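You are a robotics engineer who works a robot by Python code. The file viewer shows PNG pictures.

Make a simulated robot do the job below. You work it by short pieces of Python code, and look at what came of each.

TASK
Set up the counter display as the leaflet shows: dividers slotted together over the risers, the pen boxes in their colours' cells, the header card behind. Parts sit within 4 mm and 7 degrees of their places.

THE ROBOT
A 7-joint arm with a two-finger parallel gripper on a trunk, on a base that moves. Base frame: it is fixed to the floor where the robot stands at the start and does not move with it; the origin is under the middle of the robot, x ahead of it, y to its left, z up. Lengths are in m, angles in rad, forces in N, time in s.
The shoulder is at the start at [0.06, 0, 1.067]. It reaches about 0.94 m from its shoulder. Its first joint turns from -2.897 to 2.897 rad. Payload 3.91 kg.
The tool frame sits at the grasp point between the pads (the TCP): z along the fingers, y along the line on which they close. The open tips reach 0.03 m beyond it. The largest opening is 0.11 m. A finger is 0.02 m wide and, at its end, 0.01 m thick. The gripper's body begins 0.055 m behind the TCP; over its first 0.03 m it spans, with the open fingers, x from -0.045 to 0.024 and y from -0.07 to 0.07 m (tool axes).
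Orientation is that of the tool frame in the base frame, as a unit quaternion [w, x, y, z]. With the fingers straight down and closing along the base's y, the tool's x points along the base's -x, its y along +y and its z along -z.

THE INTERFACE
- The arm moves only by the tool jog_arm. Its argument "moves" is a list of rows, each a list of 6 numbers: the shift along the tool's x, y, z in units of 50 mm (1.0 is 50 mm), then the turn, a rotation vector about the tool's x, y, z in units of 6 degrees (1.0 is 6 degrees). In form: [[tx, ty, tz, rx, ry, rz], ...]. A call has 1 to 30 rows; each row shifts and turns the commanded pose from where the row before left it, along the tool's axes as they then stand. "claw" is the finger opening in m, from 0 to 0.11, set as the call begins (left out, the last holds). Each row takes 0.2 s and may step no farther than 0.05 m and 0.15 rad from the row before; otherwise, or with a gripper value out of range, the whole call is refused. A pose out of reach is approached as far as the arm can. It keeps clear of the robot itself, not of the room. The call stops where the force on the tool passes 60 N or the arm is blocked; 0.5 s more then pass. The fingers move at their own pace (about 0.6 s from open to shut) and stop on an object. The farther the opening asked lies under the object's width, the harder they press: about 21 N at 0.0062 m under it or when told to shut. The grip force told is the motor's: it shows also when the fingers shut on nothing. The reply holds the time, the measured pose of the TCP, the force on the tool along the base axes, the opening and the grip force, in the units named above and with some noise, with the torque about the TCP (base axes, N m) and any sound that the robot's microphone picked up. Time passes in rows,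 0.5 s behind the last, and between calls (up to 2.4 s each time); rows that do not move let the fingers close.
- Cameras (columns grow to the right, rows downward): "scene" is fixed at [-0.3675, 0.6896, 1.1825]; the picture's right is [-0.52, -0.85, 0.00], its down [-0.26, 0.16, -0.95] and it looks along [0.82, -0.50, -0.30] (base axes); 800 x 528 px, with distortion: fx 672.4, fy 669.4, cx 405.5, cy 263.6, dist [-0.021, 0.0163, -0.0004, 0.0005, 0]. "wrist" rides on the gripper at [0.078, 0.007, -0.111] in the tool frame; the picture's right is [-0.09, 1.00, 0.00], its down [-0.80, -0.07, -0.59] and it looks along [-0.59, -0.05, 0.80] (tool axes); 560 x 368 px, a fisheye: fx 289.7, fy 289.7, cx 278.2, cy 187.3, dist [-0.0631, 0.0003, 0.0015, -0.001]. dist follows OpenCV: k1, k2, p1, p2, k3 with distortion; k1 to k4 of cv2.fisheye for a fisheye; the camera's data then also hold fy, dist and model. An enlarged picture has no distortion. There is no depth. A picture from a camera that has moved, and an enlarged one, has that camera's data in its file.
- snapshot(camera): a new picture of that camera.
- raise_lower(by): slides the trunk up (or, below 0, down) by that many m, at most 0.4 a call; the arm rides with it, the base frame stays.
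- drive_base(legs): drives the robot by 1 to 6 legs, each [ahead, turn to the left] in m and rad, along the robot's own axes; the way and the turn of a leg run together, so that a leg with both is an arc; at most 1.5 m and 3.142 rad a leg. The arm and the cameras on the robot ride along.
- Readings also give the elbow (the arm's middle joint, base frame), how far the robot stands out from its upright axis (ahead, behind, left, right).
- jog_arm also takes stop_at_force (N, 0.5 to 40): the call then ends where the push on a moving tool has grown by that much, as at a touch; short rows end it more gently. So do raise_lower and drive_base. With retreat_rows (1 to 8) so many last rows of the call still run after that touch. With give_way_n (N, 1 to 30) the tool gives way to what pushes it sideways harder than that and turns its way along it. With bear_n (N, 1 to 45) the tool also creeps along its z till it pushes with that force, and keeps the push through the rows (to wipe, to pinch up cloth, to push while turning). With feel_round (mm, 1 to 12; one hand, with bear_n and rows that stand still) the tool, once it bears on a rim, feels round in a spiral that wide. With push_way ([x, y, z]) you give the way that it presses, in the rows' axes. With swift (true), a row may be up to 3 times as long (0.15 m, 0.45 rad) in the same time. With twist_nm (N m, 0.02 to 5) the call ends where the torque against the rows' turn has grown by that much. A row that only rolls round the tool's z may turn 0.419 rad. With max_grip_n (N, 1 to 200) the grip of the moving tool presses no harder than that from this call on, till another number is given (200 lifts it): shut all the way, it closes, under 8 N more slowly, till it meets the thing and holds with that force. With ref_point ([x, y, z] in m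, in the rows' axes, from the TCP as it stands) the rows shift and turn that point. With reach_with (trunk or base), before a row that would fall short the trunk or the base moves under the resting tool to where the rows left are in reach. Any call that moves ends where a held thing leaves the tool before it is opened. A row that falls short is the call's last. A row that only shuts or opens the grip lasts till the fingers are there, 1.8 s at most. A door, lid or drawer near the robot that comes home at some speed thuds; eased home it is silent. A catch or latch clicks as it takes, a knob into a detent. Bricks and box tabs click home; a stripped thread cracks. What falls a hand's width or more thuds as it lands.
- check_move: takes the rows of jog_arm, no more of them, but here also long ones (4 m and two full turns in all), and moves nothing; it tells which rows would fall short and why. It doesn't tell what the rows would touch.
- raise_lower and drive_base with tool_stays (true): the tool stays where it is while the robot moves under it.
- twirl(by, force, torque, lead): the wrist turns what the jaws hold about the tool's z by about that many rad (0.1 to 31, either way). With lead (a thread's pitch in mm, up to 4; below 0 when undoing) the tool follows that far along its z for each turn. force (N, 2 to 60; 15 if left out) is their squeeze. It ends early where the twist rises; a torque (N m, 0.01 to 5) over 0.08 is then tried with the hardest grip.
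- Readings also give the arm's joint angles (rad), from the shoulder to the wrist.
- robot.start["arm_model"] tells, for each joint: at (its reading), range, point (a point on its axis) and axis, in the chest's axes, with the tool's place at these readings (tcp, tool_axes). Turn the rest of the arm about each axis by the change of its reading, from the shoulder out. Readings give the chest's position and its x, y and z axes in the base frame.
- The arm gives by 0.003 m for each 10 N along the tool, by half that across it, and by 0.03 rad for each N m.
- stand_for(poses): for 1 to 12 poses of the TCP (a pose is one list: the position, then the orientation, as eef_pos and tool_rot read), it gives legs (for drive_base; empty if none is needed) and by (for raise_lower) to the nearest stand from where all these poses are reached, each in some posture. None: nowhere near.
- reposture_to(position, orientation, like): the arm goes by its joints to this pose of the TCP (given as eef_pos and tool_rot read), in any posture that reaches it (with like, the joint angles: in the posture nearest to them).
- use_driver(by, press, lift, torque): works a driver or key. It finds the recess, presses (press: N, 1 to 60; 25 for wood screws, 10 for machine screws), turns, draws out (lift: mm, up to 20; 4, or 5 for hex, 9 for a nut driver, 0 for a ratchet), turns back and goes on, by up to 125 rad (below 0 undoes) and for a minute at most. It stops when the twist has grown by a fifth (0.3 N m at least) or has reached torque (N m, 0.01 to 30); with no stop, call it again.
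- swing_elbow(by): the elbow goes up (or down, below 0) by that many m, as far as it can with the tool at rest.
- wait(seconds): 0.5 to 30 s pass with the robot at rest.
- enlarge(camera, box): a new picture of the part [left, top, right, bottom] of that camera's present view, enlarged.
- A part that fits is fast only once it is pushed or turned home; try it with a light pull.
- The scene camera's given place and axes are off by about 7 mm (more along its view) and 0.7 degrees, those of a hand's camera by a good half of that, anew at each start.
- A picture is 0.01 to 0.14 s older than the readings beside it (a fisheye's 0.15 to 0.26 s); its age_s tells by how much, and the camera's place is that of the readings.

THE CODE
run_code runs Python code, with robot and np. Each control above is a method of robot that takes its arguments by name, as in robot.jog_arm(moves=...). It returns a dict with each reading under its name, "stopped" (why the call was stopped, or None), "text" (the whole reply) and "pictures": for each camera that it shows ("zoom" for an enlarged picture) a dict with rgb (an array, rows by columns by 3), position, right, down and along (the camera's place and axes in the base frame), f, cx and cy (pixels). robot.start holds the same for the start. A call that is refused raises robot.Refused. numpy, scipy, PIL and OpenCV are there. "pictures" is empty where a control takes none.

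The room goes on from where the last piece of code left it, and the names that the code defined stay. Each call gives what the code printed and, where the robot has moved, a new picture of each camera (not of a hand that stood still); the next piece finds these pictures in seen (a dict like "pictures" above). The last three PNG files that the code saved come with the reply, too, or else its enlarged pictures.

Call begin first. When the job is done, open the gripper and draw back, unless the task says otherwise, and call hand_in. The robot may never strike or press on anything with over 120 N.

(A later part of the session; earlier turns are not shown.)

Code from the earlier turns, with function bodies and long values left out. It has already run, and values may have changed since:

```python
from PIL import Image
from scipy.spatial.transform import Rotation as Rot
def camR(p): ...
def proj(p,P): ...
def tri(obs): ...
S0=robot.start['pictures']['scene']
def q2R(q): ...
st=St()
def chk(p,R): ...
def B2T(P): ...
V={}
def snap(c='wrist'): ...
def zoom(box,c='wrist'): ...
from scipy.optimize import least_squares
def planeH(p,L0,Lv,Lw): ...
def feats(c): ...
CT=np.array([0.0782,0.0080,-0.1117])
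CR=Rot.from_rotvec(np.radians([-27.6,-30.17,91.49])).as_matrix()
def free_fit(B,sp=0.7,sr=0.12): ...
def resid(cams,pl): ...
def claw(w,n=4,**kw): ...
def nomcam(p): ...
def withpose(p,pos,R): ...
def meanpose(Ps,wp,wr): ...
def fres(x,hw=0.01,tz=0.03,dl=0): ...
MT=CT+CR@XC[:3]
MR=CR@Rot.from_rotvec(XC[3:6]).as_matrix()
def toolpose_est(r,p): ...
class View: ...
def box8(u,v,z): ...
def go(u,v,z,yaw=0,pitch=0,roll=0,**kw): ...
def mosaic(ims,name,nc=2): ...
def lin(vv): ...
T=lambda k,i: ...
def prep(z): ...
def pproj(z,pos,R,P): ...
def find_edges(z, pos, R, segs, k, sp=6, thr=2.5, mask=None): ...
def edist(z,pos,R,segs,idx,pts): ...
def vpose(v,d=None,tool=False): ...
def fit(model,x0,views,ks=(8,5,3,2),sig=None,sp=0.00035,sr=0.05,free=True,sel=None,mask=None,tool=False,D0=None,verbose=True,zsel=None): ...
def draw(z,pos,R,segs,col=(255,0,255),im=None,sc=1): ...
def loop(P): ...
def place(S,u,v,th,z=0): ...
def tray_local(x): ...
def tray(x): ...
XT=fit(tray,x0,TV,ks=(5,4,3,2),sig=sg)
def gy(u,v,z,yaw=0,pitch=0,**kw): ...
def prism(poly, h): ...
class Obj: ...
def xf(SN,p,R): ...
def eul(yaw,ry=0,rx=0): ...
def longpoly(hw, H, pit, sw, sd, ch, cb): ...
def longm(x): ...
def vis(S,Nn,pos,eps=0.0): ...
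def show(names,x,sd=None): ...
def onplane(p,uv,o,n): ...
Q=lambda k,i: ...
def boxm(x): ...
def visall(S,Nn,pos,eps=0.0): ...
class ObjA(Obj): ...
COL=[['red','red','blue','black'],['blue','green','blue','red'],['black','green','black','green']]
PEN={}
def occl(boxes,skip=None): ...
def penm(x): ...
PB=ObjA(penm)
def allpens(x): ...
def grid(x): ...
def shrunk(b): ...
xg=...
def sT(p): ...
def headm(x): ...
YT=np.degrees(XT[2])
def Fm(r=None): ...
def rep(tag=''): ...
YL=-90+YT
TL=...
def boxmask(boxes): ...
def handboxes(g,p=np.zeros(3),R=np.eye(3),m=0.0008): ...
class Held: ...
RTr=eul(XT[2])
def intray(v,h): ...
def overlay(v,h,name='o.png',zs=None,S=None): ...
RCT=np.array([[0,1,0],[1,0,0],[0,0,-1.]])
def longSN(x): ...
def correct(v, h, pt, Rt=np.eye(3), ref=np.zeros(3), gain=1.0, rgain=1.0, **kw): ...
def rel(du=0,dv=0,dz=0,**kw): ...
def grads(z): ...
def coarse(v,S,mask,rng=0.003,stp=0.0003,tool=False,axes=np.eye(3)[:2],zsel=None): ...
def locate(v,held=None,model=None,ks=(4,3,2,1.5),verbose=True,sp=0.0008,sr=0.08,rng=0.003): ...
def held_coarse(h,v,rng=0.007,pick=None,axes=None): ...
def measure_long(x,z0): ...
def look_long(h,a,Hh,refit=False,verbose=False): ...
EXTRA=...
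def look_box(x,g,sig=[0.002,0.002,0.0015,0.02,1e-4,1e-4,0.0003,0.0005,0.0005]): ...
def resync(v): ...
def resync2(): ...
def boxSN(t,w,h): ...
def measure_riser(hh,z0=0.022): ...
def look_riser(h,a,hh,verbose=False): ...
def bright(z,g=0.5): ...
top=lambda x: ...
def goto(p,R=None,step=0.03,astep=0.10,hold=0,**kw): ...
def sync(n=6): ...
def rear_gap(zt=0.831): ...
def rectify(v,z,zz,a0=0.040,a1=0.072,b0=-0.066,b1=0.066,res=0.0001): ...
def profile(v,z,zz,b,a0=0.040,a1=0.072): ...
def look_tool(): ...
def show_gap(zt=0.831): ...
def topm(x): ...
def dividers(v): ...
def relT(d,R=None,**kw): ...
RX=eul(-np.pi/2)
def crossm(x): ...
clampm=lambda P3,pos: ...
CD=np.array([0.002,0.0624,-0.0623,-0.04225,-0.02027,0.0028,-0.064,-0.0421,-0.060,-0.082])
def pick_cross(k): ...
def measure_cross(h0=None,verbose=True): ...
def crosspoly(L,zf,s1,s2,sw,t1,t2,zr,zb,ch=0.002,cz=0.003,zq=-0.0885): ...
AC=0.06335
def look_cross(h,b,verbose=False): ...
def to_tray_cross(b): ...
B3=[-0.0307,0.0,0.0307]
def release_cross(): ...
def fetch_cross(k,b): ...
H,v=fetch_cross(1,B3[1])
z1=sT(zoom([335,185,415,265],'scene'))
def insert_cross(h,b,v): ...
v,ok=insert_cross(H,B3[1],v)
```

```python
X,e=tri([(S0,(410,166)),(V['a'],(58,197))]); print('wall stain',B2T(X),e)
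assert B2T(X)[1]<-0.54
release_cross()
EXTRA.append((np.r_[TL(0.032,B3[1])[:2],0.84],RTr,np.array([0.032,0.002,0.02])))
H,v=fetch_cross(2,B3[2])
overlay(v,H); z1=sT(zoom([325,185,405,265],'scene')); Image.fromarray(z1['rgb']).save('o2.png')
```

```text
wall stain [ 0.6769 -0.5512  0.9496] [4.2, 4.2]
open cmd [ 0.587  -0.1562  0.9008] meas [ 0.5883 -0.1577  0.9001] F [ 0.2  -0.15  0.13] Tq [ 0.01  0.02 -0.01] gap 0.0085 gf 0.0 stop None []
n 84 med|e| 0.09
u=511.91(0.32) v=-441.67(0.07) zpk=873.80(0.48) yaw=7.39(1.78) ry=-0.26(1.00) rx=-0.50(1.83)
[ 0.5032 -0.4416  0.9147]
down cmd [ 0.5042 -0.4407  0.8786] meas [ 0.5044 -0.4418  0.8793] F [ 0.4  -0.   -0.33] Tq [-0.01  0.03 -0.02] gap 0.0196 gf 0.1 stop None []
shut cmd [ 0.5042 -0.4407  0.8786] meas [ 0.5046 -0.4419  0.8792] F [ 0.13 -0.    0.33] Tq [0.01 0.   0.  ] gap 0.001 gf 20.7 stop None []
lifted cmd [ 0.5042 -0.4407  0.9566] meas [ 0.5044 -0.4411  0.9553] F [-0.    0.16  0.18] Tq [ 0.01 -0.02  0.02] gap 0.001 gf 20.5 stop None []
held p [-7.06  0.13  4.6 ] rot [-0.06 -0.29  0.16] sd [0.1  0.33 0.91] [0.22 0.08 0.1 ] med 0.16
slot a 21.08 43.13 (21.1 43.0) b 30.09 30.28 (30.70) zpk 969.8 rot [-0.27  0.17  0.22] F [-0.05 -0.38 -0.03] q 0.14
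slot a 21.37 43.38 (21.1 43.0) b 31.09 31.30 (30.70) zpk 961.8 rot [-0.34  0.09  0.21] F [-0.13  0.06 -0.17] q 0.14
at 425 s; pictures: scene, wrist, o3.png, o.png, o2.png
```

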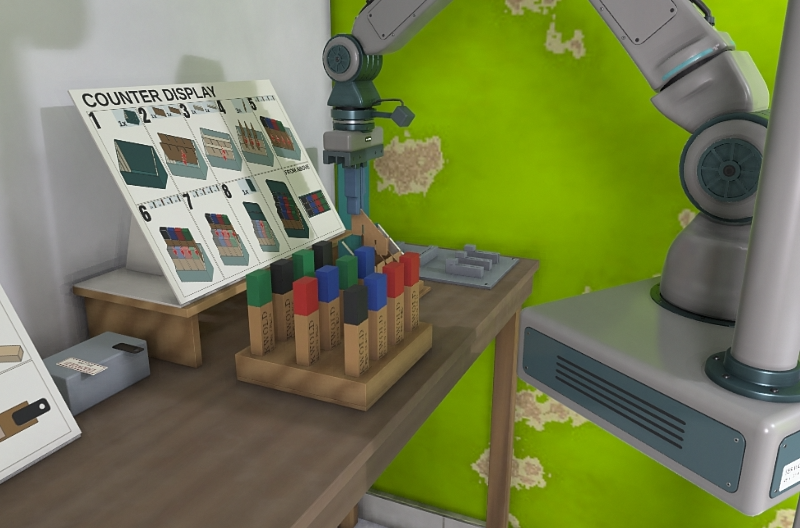

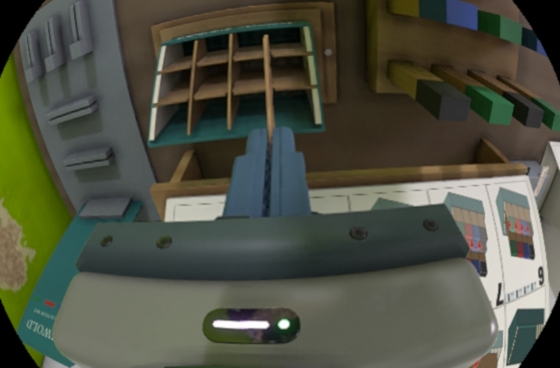

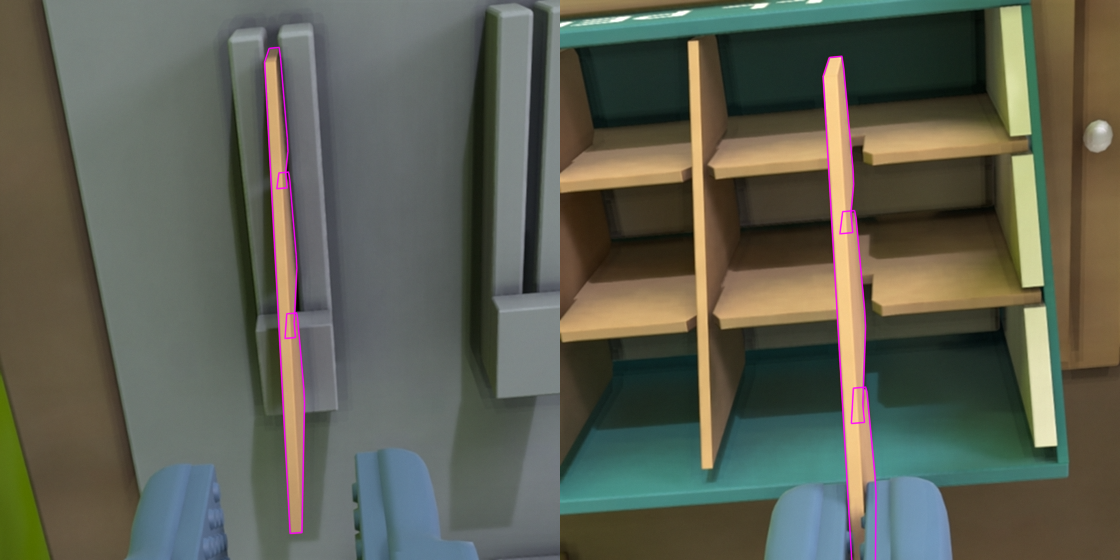

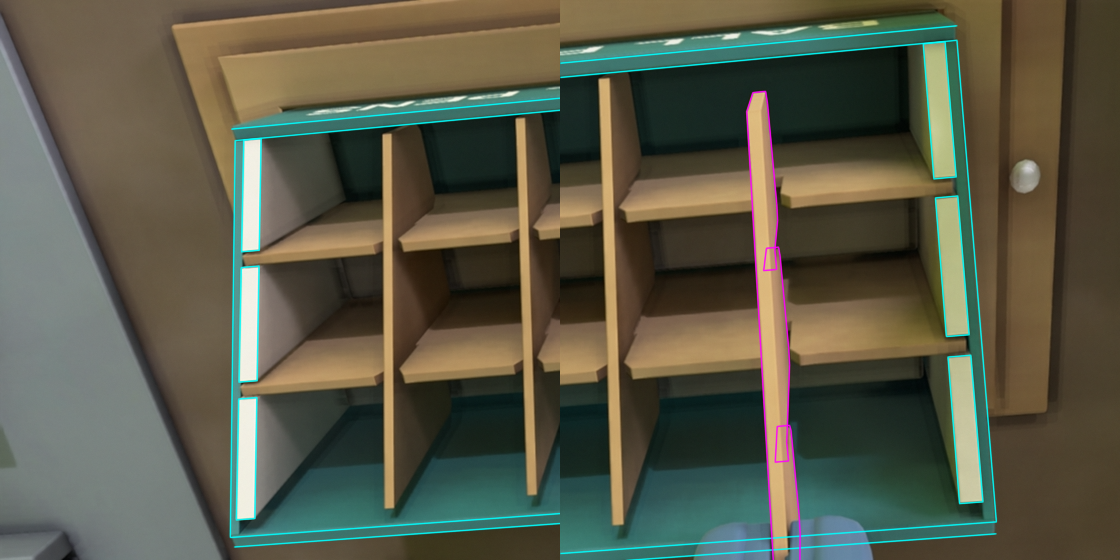

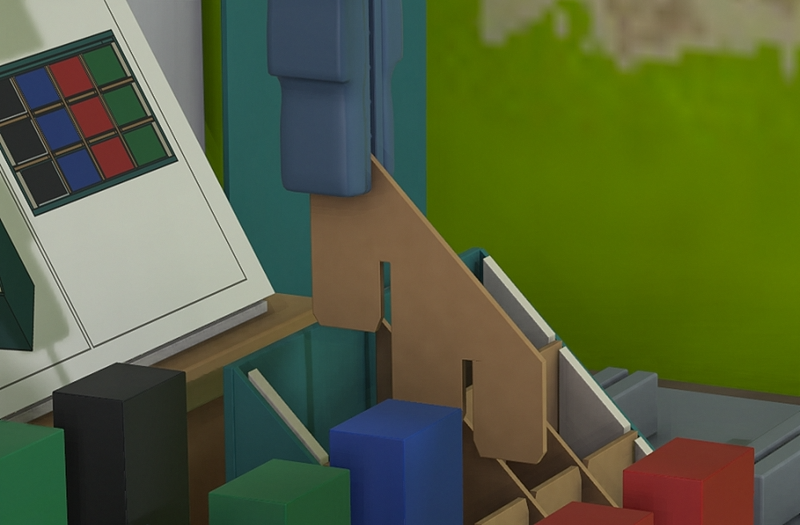

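```python
v,ok=insert_cross(H,B3[2],v); rep(); print(ok)
if ok and v.c[2,2]<896.5:
    release_cross(); claw(0.09)
    p=TL(0.07,-0.009); gy(p[0],p[1],0.985,YT,hold=2)
    EXTRA.append((np.r_[TL(0.032,B3[2])[:2],0.84],RTr,np.array([0.032,0.002,0.02])))
    v=View(0); v.zoom(box8((0.53,0.60),(-0.225,-0.156),(0.832,0.895)),4); v.zoom(box8((0.53,0.60),(-0.156,-0.088),(0.832,0.895)),4); locate(v)
    ims=[]
    for z in v.z:
        im=z['rgb'].copy()
        for b in B3:
            x=np.r_[TL(AC,b)[:2],0.8956,XT[2],0,0,CD]; S=crossm(x)[0][:2]; im=draw(z,*vpose(v),S,im=im)
        ims.append(im)
    mosaic(v.z+ims,'o.png')
```

```text
slot a 20.82 42.84 (21.1 43.0) b 31.13 31.34 (30.70) zpk 939.6 rot [-0.32  0.1   0.22] F [0.34 0.22 0.12] q 0.15
slot a 21.26 43.27 (21.1 43.0) b 30.65 30.86 (30.70) zpk 921.5 rot [-0.27  0.09  0.26] F [ 0.2  -0.15 -0.01] q 0.13
slot a 20.95 42.98 (21.1 43.0) b 30.93 31.16 (30.70) zpk 908.3 rot [-0.3   0.14  0.28] F [-0.23 -0.13  0.66] q 0.16
slot a 21.13 43.15 (21.1 43.0) b 30.94 31.17 (30.70) zpk 899.0 rot [-0.3   0.11  0.31] F [-0.37  0.3   0.2 ] q 0.15
STOPPED: stopped in row 6: the force on the tool changed by as much as was aske
slot a 23.63 45.67 (21.1 43.0) b 31.21 31.44 (30.70) zpk 899.1 rot [-0.3   0.16  0.3 ] F [-0.08  0.06  1.5 ] q 0.17
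 cmd [ 0.5875 -0.1258  0.9043] meas [ 0.589  -0.1248  0.9026] F [-0.08  0.06  1.5 ] Tq [-0.06 -0.01  0.01] gap 0.001 gf 20.5 stop stopped in row 6: the force on the tool changed by as much as was asked; the commanded pose now lies on the row's line, as far along as the tool got []
True
at 437 s; pictures: scene, wrist, 809_zoom.png, 812_zoom.png, 813_zoom.png
```

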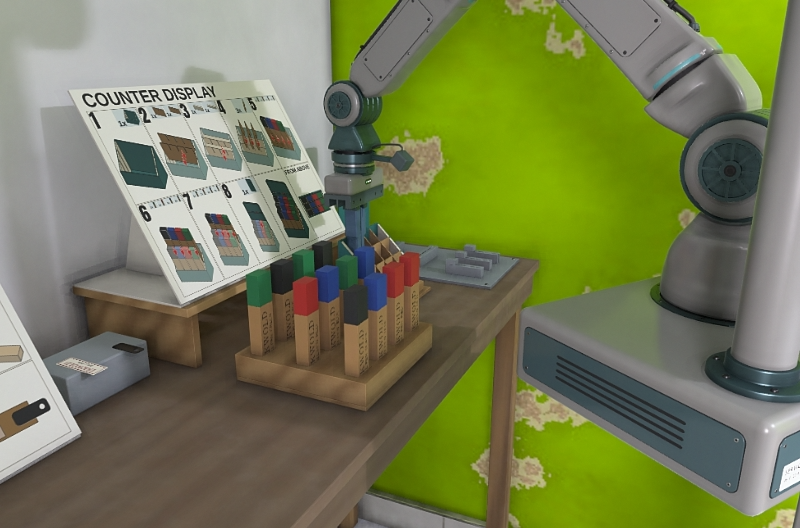

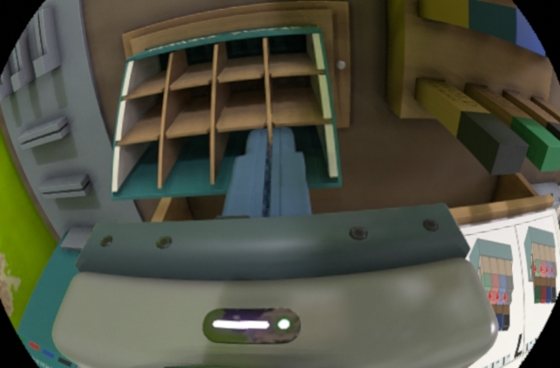

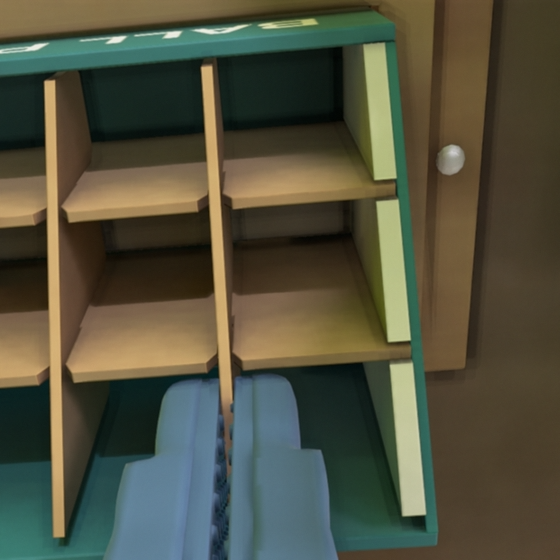

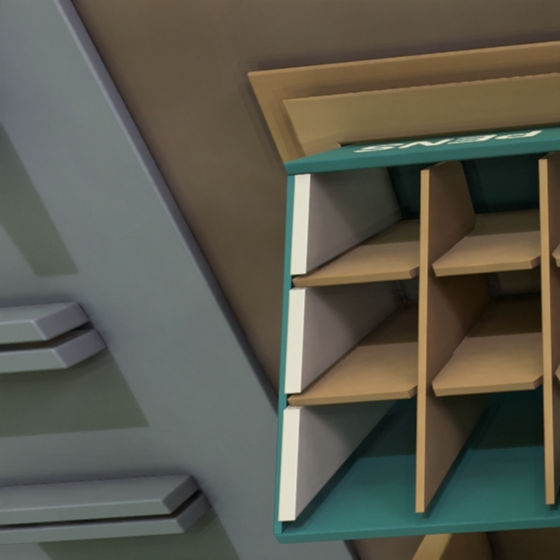

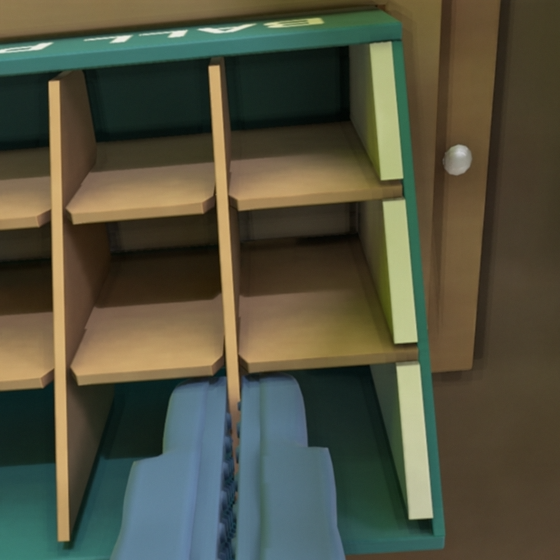

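```python
def toolpose_est(r,p):
    Rc=camR(p); U,_,Vt=np.linalg.svd(Rc); Rc=U@Vt
    cands=[(p['position'],Rc),(np.array(r['eef_pos'])+q2R(r['tool_rot'])@CT,q2R(r['tool_rot'])@CR)]
    pc,Rc=meanpose(cands,[1,1.3],[3,1.5]); Rt=Rc@CR.T
    return pc-Rt@CT,Rt
def locate(v,held=None,model=None,ks=(4,3,2,1.5),verbose=True,sp=0.0008,sr=0.08,rng=0.0024):
    B=handboxes(v.r['finger_gap'],v.tp,v.tR,0.0012)+([held.box(v.tp,v.tR,0.0012)] if held else [])+EXTRA
    S=tray(XT) if model is None else model; m=boxmask(B)
    o=coarse(v,S,m,rng); best=None
    for D0,kk in ((np.r_[-o,0,0,0],ks),(np.zeros(6),(8,6)+tuple(ks))):
        fit(lambda x:S,[0.],[v],ks=kk,mask=m,sp=sp,sr=sr,verbose=False,D0=D0); d=fit.D[0].copy()
        sc=np.sum(np.exp(-0.5*(fit.e/0.7)**2))-2*np.sum((d[:3]/sp)**2)
        if best is None or sc>best[0]: best=(sc,d,(len(fit.e),np.median(abs(fit.e)),np.mean(abs(fit.e)<1)))
    _,d,v.q=best; v.d=d
    pos,R=vpose(v,d); tR=R@MR.T; tp=pos-tR@MT
    if verbose or v.q[1]>0.6 or np.linalg.norm(d[:3])>0.0022: print('coarse',-o*1000,'cam delta',(d[:3]*1000).round(2),np.degrees(d[3:]).round(2),np.round(v.q,2))
    v.tp,v.tR=tp,tR
v=look_cross(H,B3[2],True); overlay(v,H)
rel(0,0,-0.0012); v=look_cross(H,B3[2],True); rep()
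```

```text
coarse [0.  0.6 0. ] cam delta [-0.21  0.43 -0.91] [-0.02 -0.02  0.06] [469.     0.15   0.89]
slot a 21.37 43.44 (21.1 43.0) b 31.21 31.45 (30.70) zpk 896.9 rot [-0.29  0.23  0.32] F [-0.08  0.06  1.5 ] q 0.15
coarse [0.  0.6 0. ] cam delta [-0.17  0.42 -0.97] [-0.   -0.04  0.05] [469.     0.15   0.9 ]
slot a 21.27 43.33 (21.1 43.0) b 31.25 31.48 (30.70) zpk 896.8 rot [-0.28  0.2   0.31] F [0.09 0.02 2.85] q 0.15
 cmd [ 0.5875 -0.1258  0.9031] meas [ 0.5888 -0.1248  0.9026] F [0.09 0.02 2.85] Tq [-0.06  0.04 -0.02] gap 0.001 gf 21.6 stop None []
at 438 s; pictures: scene, wrist, o.png
```

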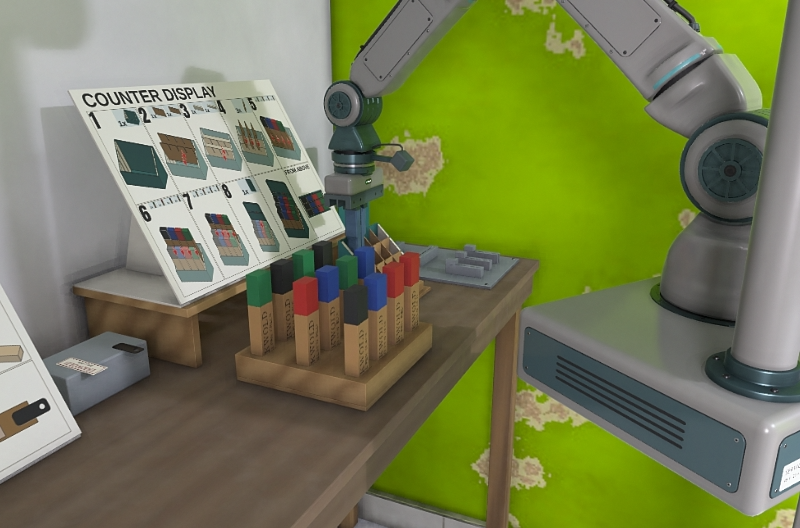

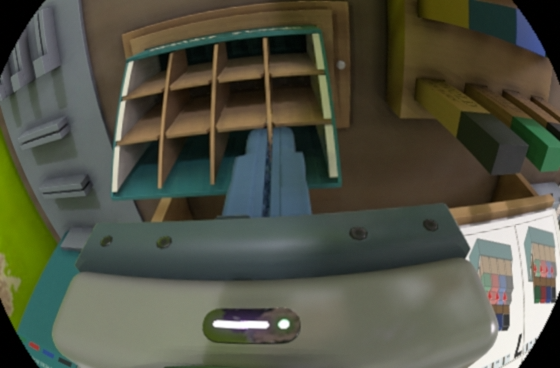

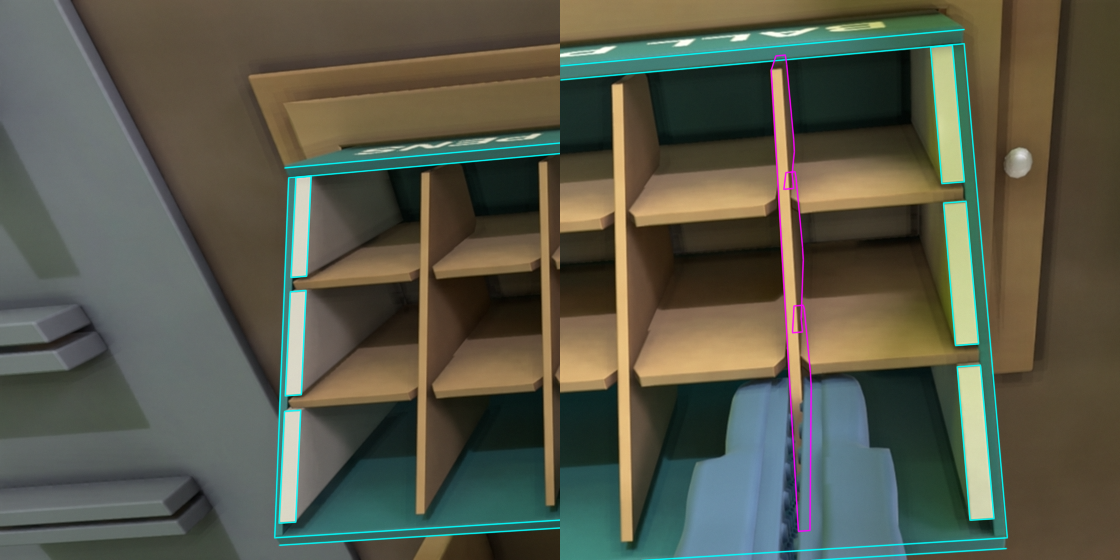

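```python
rel(0,0,0.0008)
release_cross(); claw(0.09)
EXTRA.append((np.r_[TL(0.032,B3[2])[:2],0.84],RTr,np.array([0.032,0.002,0.02])))
p=TL(0.03,-0.009); gy(p[0],p[1],0.985,YT,10,hold=2)
v=View(0); v.zoom(box8((0.53,0.60),(-0.225,-0.156),(0.832,0.895)),4); v.zoom(box8((0.53,0.60),(-0.156,-0.088),(0.832,0.895)),4); locate(v)
ims=[]
for z in v.z:
    im=z['rgb'].copy()
    for b in B3:
        x=np.r_[TL(AC,b)[:2],0.8956,XT[2],0,0,CD]; S=crossm(x)[0][:3]; im=draw(z,*vpose(v),S,im=im)
    ims.append(im)
mosaic(v.z+ims,'o.png'); z1=sT(zoom([330,205,410,275],'scene')); Image.fromarray(z1['rgb']).resize((1600,1050),Image.LANCZOS).save('o2.png')
```

```text
open cmd [ 0.5873 -0.1258  0.9041] meas [ 0.5888 -0.1247  0.9025] F [-0.04  0.09 -0.06] Tq [ 0.01 -0.02 -0.02] gap 0.0085 gf 0.0 stop None []
coarse [0.9 0.6 0. ] cam delta [ 0.93  0.61 -0.73] [-0.   -0.02  0.06] [520.     0.23   0.97]
at 448 s; pictures: scene, wrist, o.png, o2.png
```

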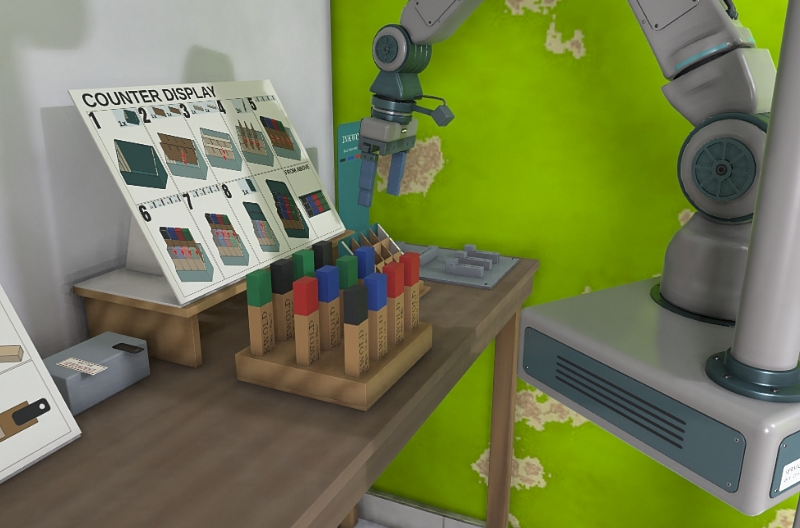

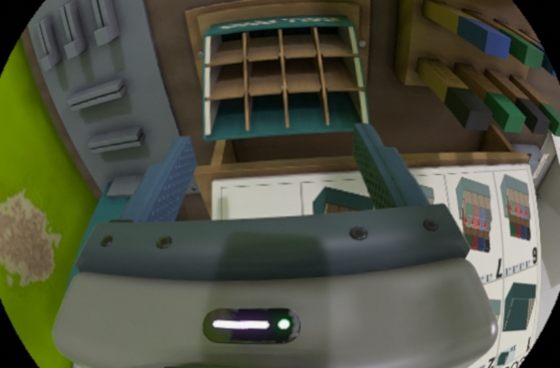

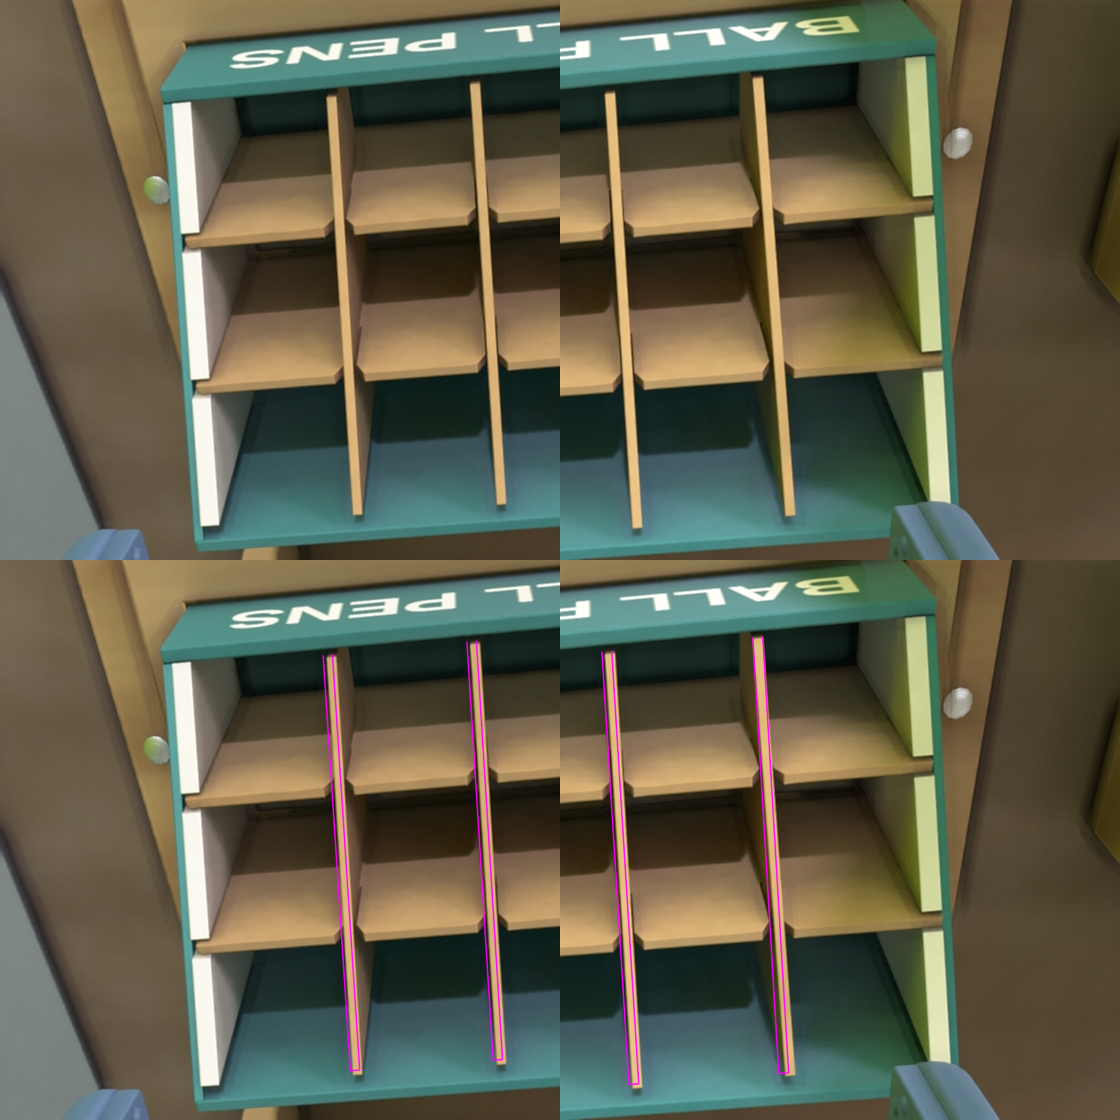

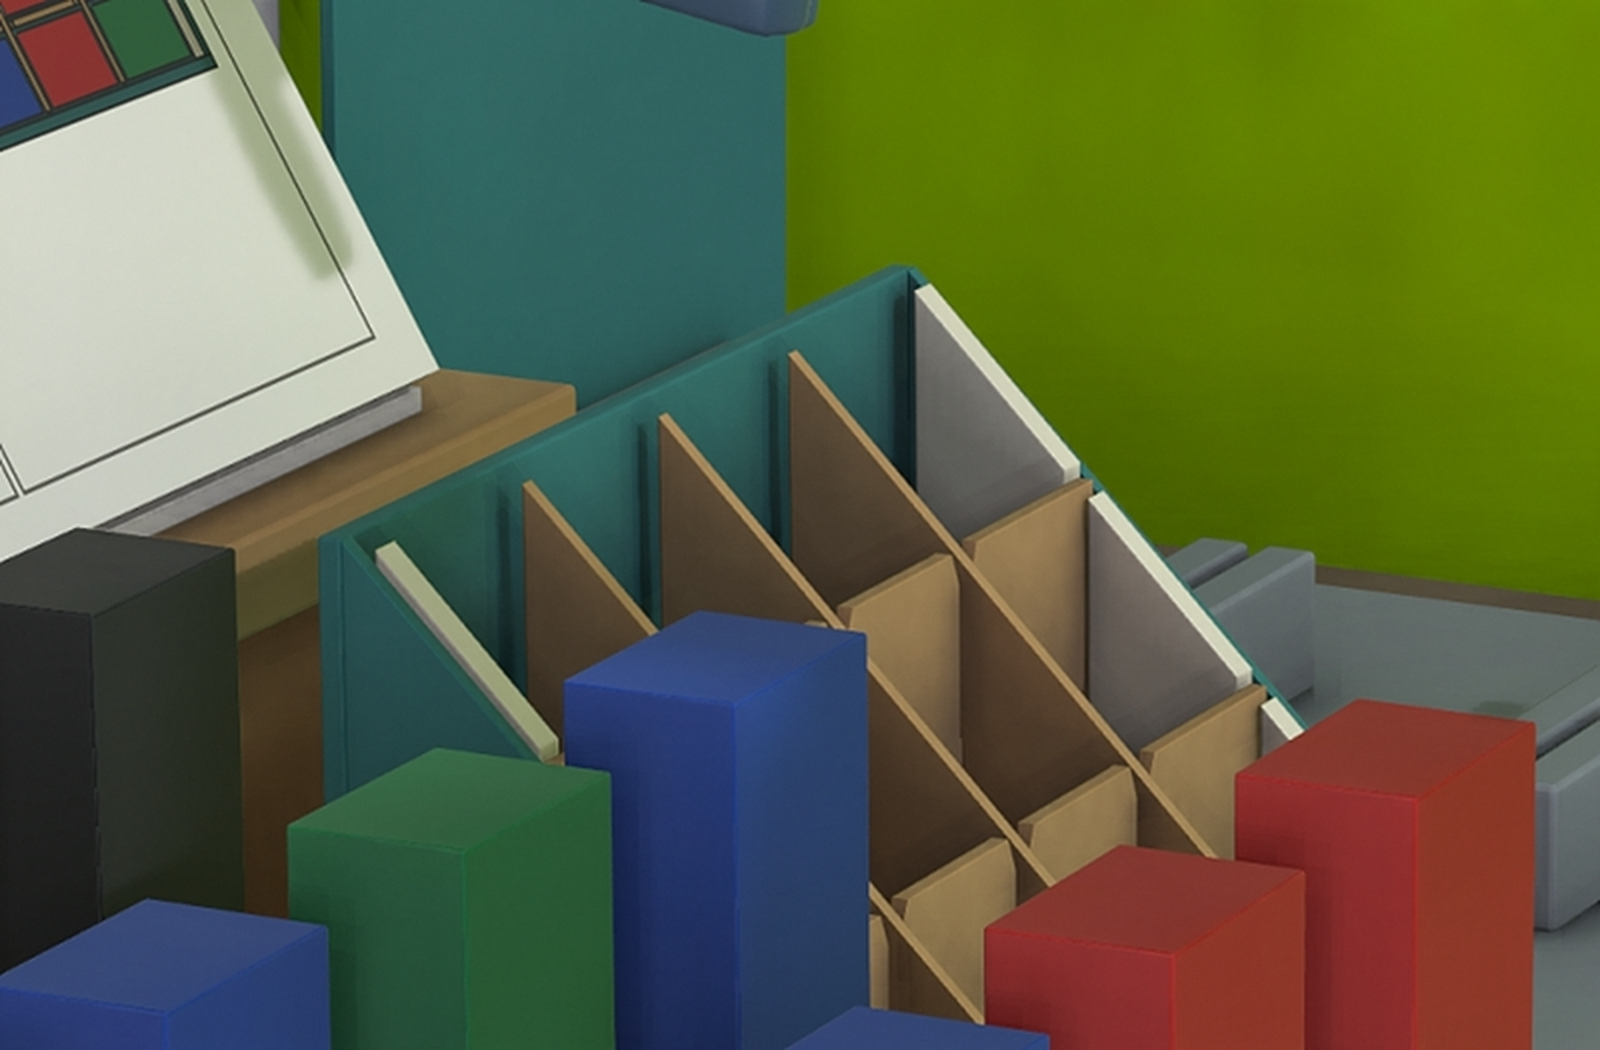

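```python
vA=v
gy(0.55,-0.16,1.0,-45); p=TL(0.022,0.0); gy(p[0],p[1],0.975,YL,hold=2); sync()
vB=View(0); vB.zoom(box8((0.533,0.598),(-0.15,-0.088),(0.835,0.895)),4); vB.zoom(box8((0.533,0.598),(-0.225,-0.15),(0.835,0.895)),4); locate(vB)
DV=dividers(vB)
def ctop(x): # b at a=32, yaw, z offset, thick
    S=[]
    for a0,a1 in ((0.002,0.019),(0.024,0.041),(0.046,0.0625)):
        for s in (-1,1): S.append([(a,x[0]+s*x[3]/2+(a-0.032)*x[1],0.8324+a+x[2]) for a in (a0,a1)])
    return place(np.array(S),*XT[:3])
CV=[]
for b in B3:
    x=fit(ctop,[b,0,0,0.0019],[vA,vB],ks=(4,3,2,1.5),sig=[0.001,0.02,0.0005,0.0001],free=False,verbose=False); CV.append(x); show('b yaw dz th'.split(),x,fit.sd)
def gridsegs(): return np.concatenate([tray(XT)]+[topm(x) for x in DV]+[ctop(x) for x in CV])
GS=gridsegs(); EXTRA=[]
overlay(vB,None,S=GS)
```

```text
sync [ 0.5925  0.6423 -1.9667] [ 0.1727  0.0816 -0.1893] spread [0.0637 0.0569 0.0955]
coarse [ 0.  -0.9 -0. ] cam delta [-0.36 -1.04 -1.27] [-0.   -0.07 -0.02] [471.     0.32   0.81]
divider a near/far 21.44 21.33 thick 2.03 med 0.13
divider a near/far 43.71 43.52 thick 1.80 med 0.21
b=-30.08(0.04) yaw=-4.43(1.46) dz=-0.21(0.14) th=2.05(0.05)
b=0.67(0.03) yaw=0.91(0.93) dz=-0.09(0.10) th=2.08(0.03)
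b=31.32(0.02) yaw=21.11(1.13) dz=0.17(0.14) th=2.06(0.04)
at 455 s; pictures: scene, wrist, o.png
```

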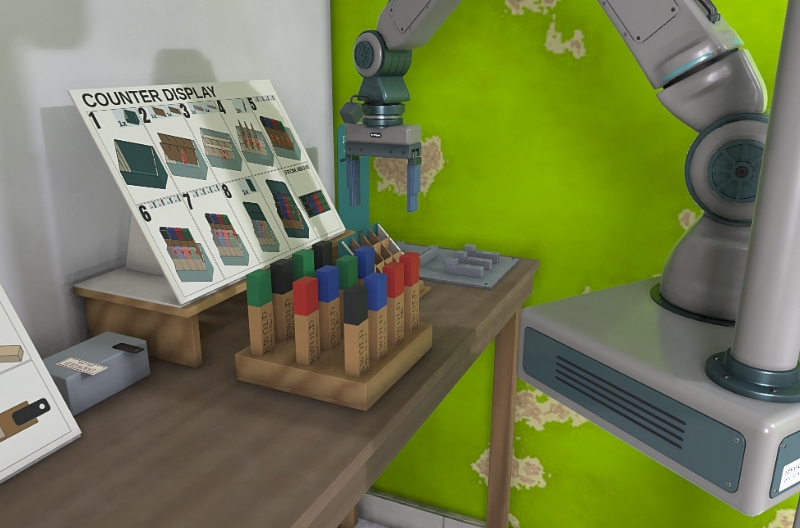

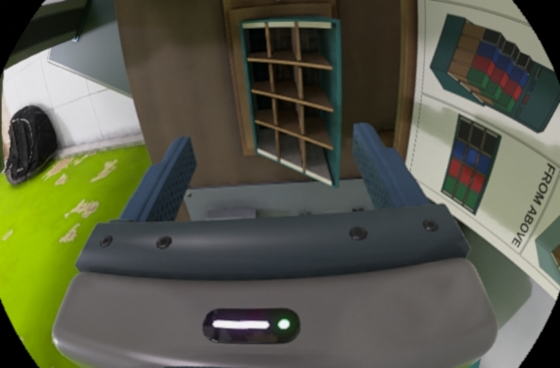

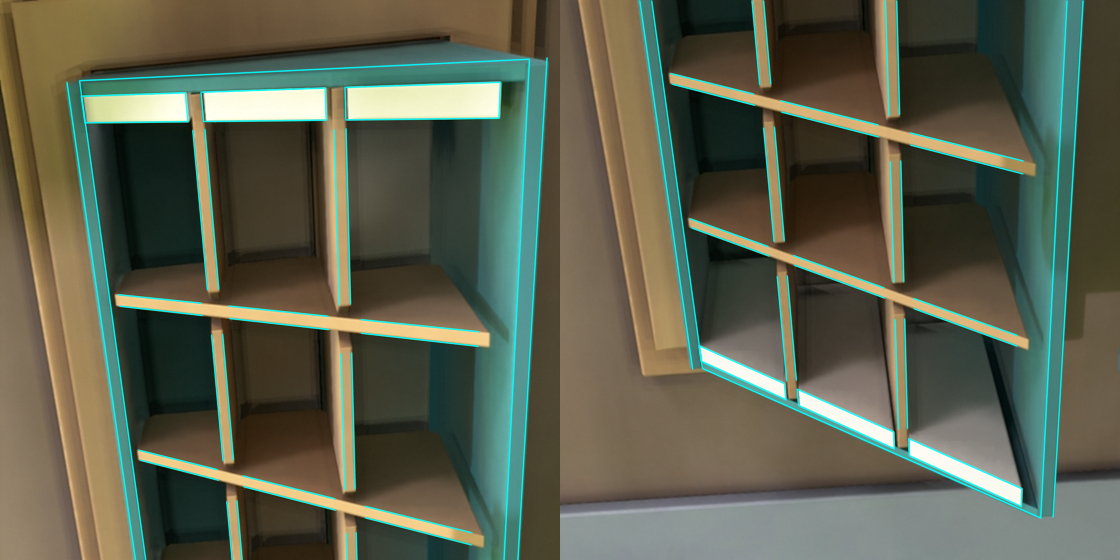

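```python
for i in range(3):
    for j in range(4): PEN[i,j]=np.r_[xg[:3]+eul(xg[3])@[0.0681*i,0.0501*j,0.0004],xg[3],0,0,0.018,0.0265,0.10]
PL=0.135
def pick_pen(ij,ztravel=1.09):
    x=PEN[ij].copy(); yr=-90+np.degrees(x[3])
    z0=max(B2T(st.p)[2],1.03)
    gy(*B2T(st.p)[:2],z0,YL,step=0.03,claw=0.036); gy(x[0],x[1],z0,yr); gy(x[0],x[1],0.972,yr,step=0.015,hold=3)
    v=View(0); v.zoom(box8((x[0]-0.01,x[0]+0.01),(x[1]-0.014,x[1]+0.014),(0.85,0.92)),8)
    hb=boxmask(handboxes(0.036,v.tp,v.tR)); oc=occl(PEN,ij); m=lambda P,pos: hb(P,pos)&oc(P,pos)
    o=coarse(v,PB.vs(x,vpose(v)[0]),m); x[:3]+=o
    x=fit(PB,x,[v],ks=(4,3,2),sig=[0.001,0.001,0.0004,0.01,0.002,0.002,1e-6,1e-6,1e-6],sel=PB.sel,free=False,mask=m,verbose=False)
    print('pen',ij,'off',((x[:3]-PEN[ij][:3])*1000).round(2),'yaw %.2f'%np.degrees(x[3]),'med %.2f n %d'%(np.median(abs(fit.e)),len(fit.e)),'tool-pen',((v.tp-x[:3])*1000).round(2))
    uv=pproj(v.z[0],*vpose(v),x[:3]).astype(int); print('cap colour',v.z[0]['rgb'][uv[1]-5:uv[1]+5,uv[0]-5:uv[0]+5].mean((0,1)).round(),COL[ij[0]][ij[1]])
    im=draw(v.z[0],*vpose(v),PB.vs(x,vpose(v)[0]))
    assert np.linalg.norm(x[:2]-PEN[ij][:2])<0.003
    relT(np.array([x[0],x[1],0.9195+0.014])-v.tp,step=0.005,stop_at_force=3)
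    assert not st.r['stopped']
    claw(0.025,3); claw(0.0,6); rep('shut'); assert 0.015<st.r['finger_gap']<0.02
    rel(0,0,0.04,step=0.004,stop_at_force=6,hold=0); assert not st.r['stopped']
    del PEN[ij]
    gy(*B2T(st.p)[:2],ztravel,yr,step=0.02,hold=2); rep('lifted')
    return im
def measure_pen(L=None):
    h=Held(boxSN(0.018,0.0265,L or PL),[0.0,0,0.014],RCT,[0.0003,0.001,0.0008,0.005,0.006,0.012],allv=True)
    h.sig=np.array([0.0003,0.0012,0.0008,0.012,0.005,0.005])
    v=View(0); v.zoom([[0.014,0.01,0.01],[0.014,-0.01,0.01],[-0.014,0,0.014],[0.014,0,0.155]],8,tool=True)
    h.fit(v,ks=(10,6,4,2,1.5),verbose=False); b=h.p+h.R@[0,0,-(L or PL)]
    print('held p',(h.p*1000).round(2),'bottom',(b*1000).round(2),'rot',np.degrees(h.x[3:]).round(2),'sd',(fit.sd[:3]*1000).round(2),np.degrees(fit.sd[3:]).round(2),'med %.2f n %d'%(np.median(abs(fit.e)),len(fit.e)))
    return h,v
im0=pick_pen((1,1))
H,vh=measure_pen()
mosaic([im0,draw(vh.z[0],MT,MR,H.O.vs(H.x,MT))],'o.png')
sc=sT(snap('scene')); uv=proj(sc,B2T(st.p)+[0,0,-0.075]); z1=sT(zoom([uv[0]-70,uv[1]-70,uv[0]+70,uv[1]+70],'scene')); Image.fromarray(z1['rgb']).resize((1600,1050),Image.LANCZOS).save('o2.png')
```

```text
pen (1, 1) off [0.29 0.05 0.45] yaw 0.42 med 0.24 n 171 tool-pen [ 0.41 -0.39 50.32]
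cap colour [ 64. 122.  78.] green
shut cmd [0.5049 0.0482 0.9352] meas [0.5043 0.0476 0.9342] F [-0.05  0.03  0.17] Tq [0.03 0.03 0.  ] gap 0.0169 gf 21.0 stop None []
lifted cmd [0.5049 0.0482 1.09  ] meas [0.5039 0.0474 1.0883] F [-0.39  0.13  0.3 ] Tq [-0.    0.01  0.02] gap 0.0167 gf 20.8 stop None []
held p [-0.18 -0.17 14.82] bottom [  0.64  -0.62 149.82] rot [0.35 0.19 0.01] sd [0.07 0.14 0.25] [0.05 0.06 0.23] med 0.14 n 142
at 468 s; pictures: scene, wrist, o.png, o2.png
```

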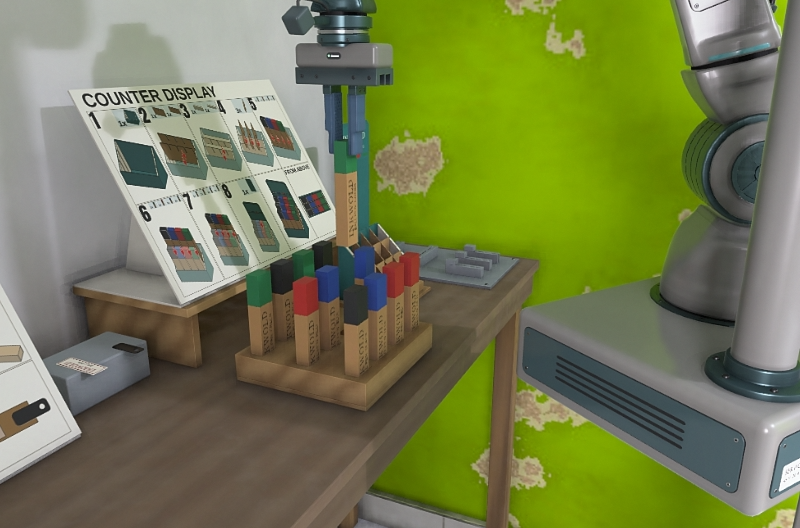

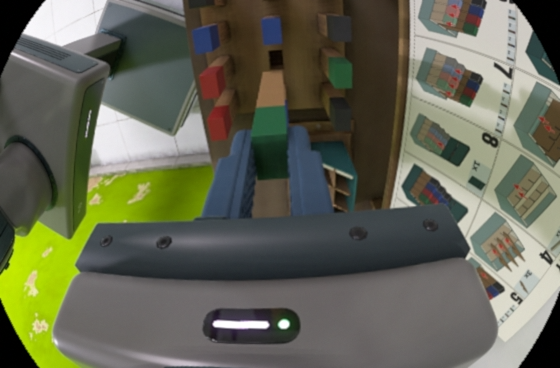

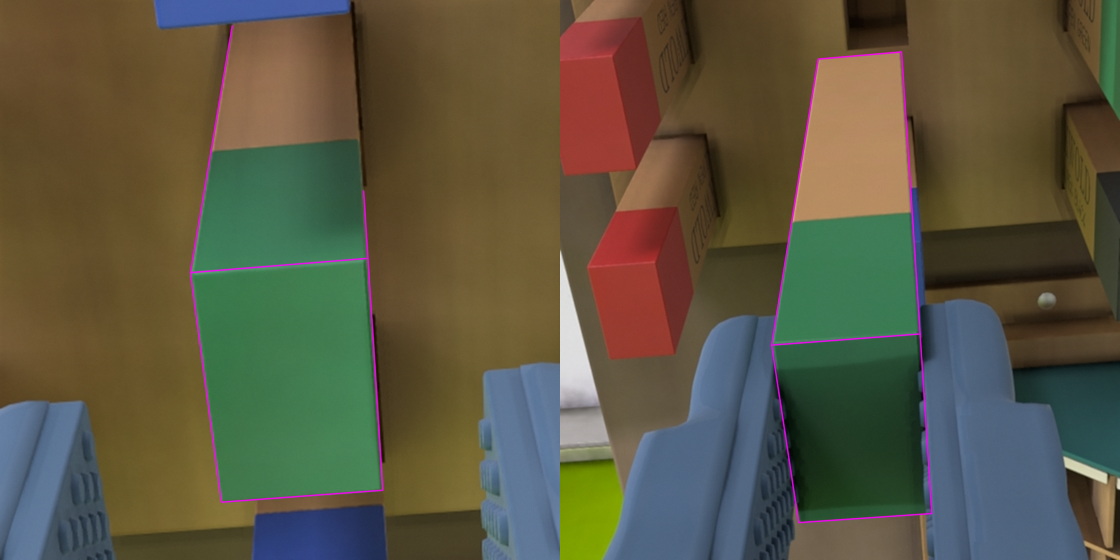

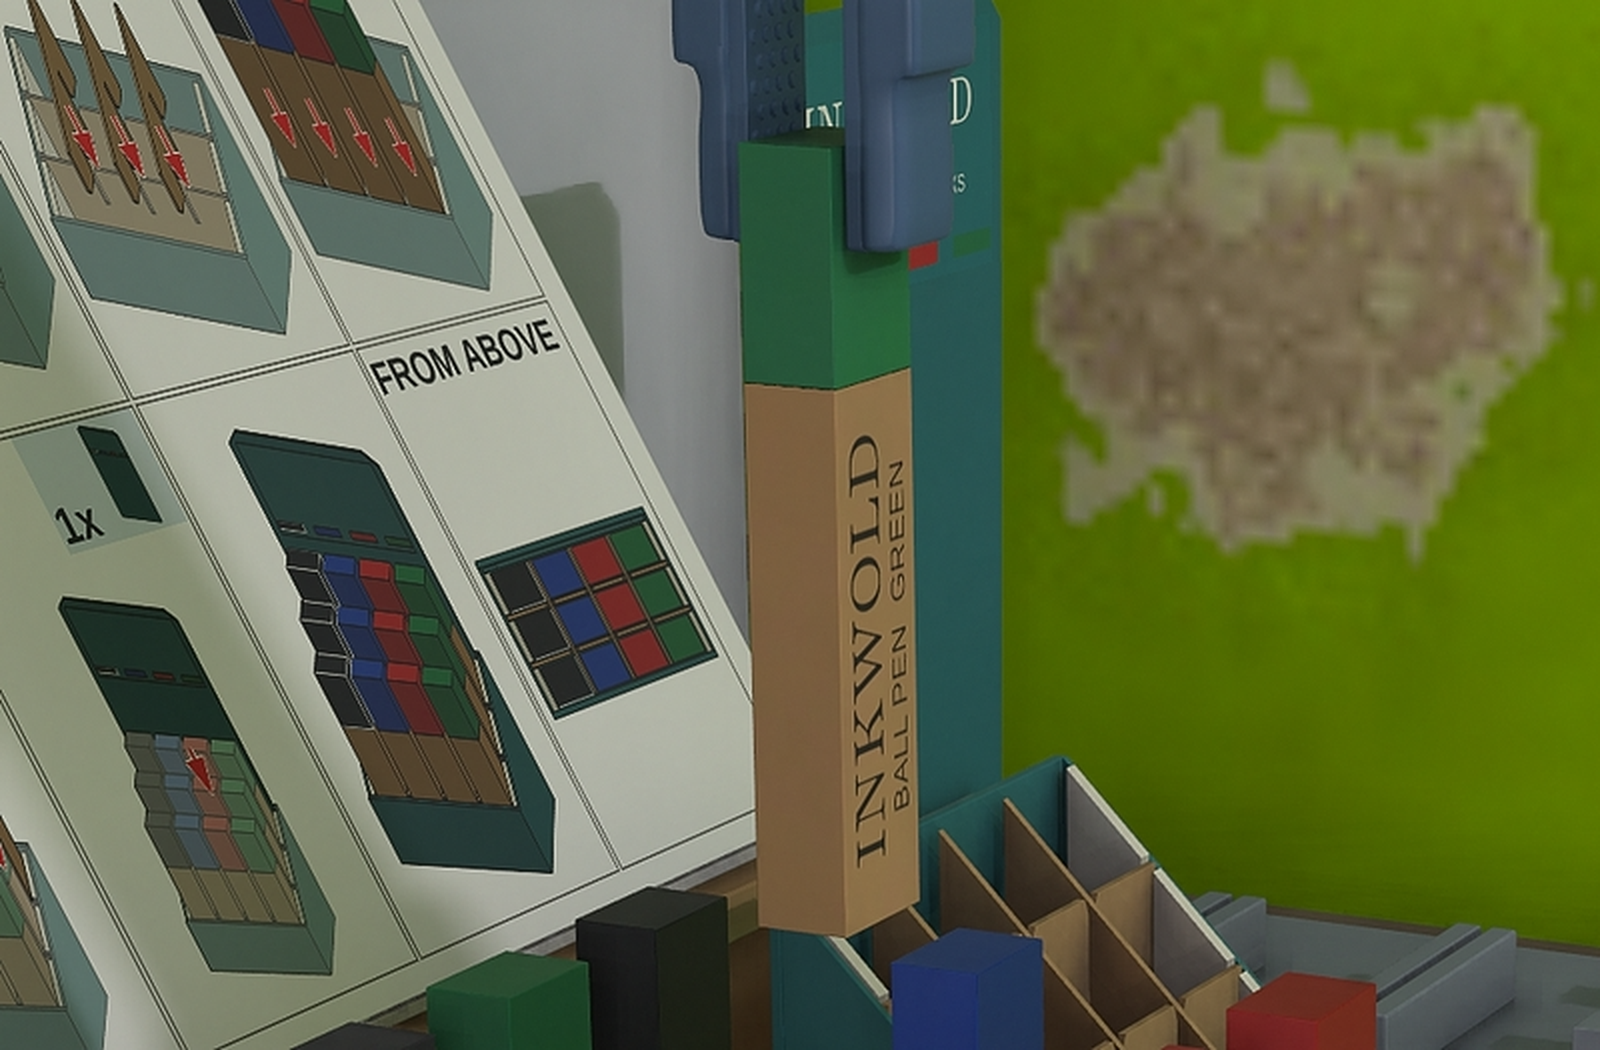

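```python
class SView:
    def __init__(s,boxes,D=None):
        s.z=[sT(zoom(b,'scene')) for b in boxes]; z=s.z[0]; U,_,Vt=np.linalg.svd(camR(z)); R=U@Vt; pos=z['position']
        if D is not None: pos=pos+D[:3]; R=Rot.from_rotvec(D[3:]).as_matrix()@R
        s.tR=R@MR.T; s.tp=pos-s.tR@MT
    def Z(s,i): return withpose(s.z[i],*vpose(s))
sv_=SView([[230,240,340,350],[330,205,430,330]])
# hand-picked seeds in the pen picture (2x): tray back corners, pen corners
pts=[((1066,757),np.r_[TL(0.0698,-0.0666)[:2],0.8976]),((1068,767),np.r_[TL(0.064,-0.0602)[:2],0.8967]),((1156,873),np.r_[TL(0.0417,-0.0602)[:2],0.8745]),
     ((577,916),PEN[2,0][:3]+[0.009,0.01325,0]),((654,933),PEN[2,0][:3]+[-0.009,0.01325,0]),((727,897),PEN[2,0][:3]+[-0.009,-0.01325,0]),
     ((892,961),PEN[1,0][:3]+[0.009,0.01325,0]),((976,975),PEN[1,0][:3]+[-0.009,0.01325,0]),((1043,938),PEN[1,0][:3]+[-0.009,-0.01325,0]),((1376,983),PEN[0,0][:3]+[-0.009,-0.01325,0]),((427,988),PEN[2,1][:3]+[0.009,0.01325,0])]
pos0,R0=vpose(sv_)
f=lambda d: np.r_[np.concatenate([pproj(z1,pos0+d[:3],Rot.from_rotvec(d[3:]).as_matrix()@R0,P)-(np.array(uv)/2-0.25) for uv,P in pts]),d[:3]/0.007,np.degrees(d[3:])/0.7]
s=least_squares(f,np.zeros(6),x_scale=0.001); print(s.x[:3]*1000,np.degrees(s.x[3:]),s.fun.round(1))
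pos1=pos0+s.x[:3]
S=np.concatenate([PB.vs(x,pos1) for x in PEN.values()]+[GS])
fit(lambda x:S,[0.],[sv_],ks=(2,1.5,1,0.8),mask=occl(shrunk(PEN)),sp=0.007,sr=0.7,D0=s.x); DS=fit.D[0]; print(DS[:3]*1000,np.degrees(DS[3:]))
zz=withpose(z1,*vpose(sv_,DS))
uv_=vh.tp+vh.tR@H.p
a=onplane(zz,[np.array((828,148))/2-0.25,np.array((845,936))/2-0.25],[0,uv_[1]+0.01325,0],[0,1,0]); print(a,a[0]-a[1],uv_)
Image.fromarray(np.hstack([draw(z,*vpose(sv_,DS),S) for z in sv_.z])).save('o.png')
```

```text
[-9.0225  4.2405 -6.1011] [-0.1433  0.1163  0.6534] [-2.6 -0.5  1.2  0.6  0.6 -0.6 -0.7  1.6  1.3 -1.2  1.6 -0.1 -1.   0.7 -0.  -0.3  0.4  0.4  0.2  0.  -1.  -0.7 -1.3  0.6 -0.9 -0.2  0.2  0.9]
n 2073 med|e| 0.40
[-2.7693  7.372  -3.2249] [-0.0343  0.3172  0.2368]
[[0.4954 0.0606 1.0746]
 [0.4954 0.0606 0.9396]] [0.     0.     0.1351] [0.5028 0.0474 1.0734]
at 468 s; pictures: o.png
```

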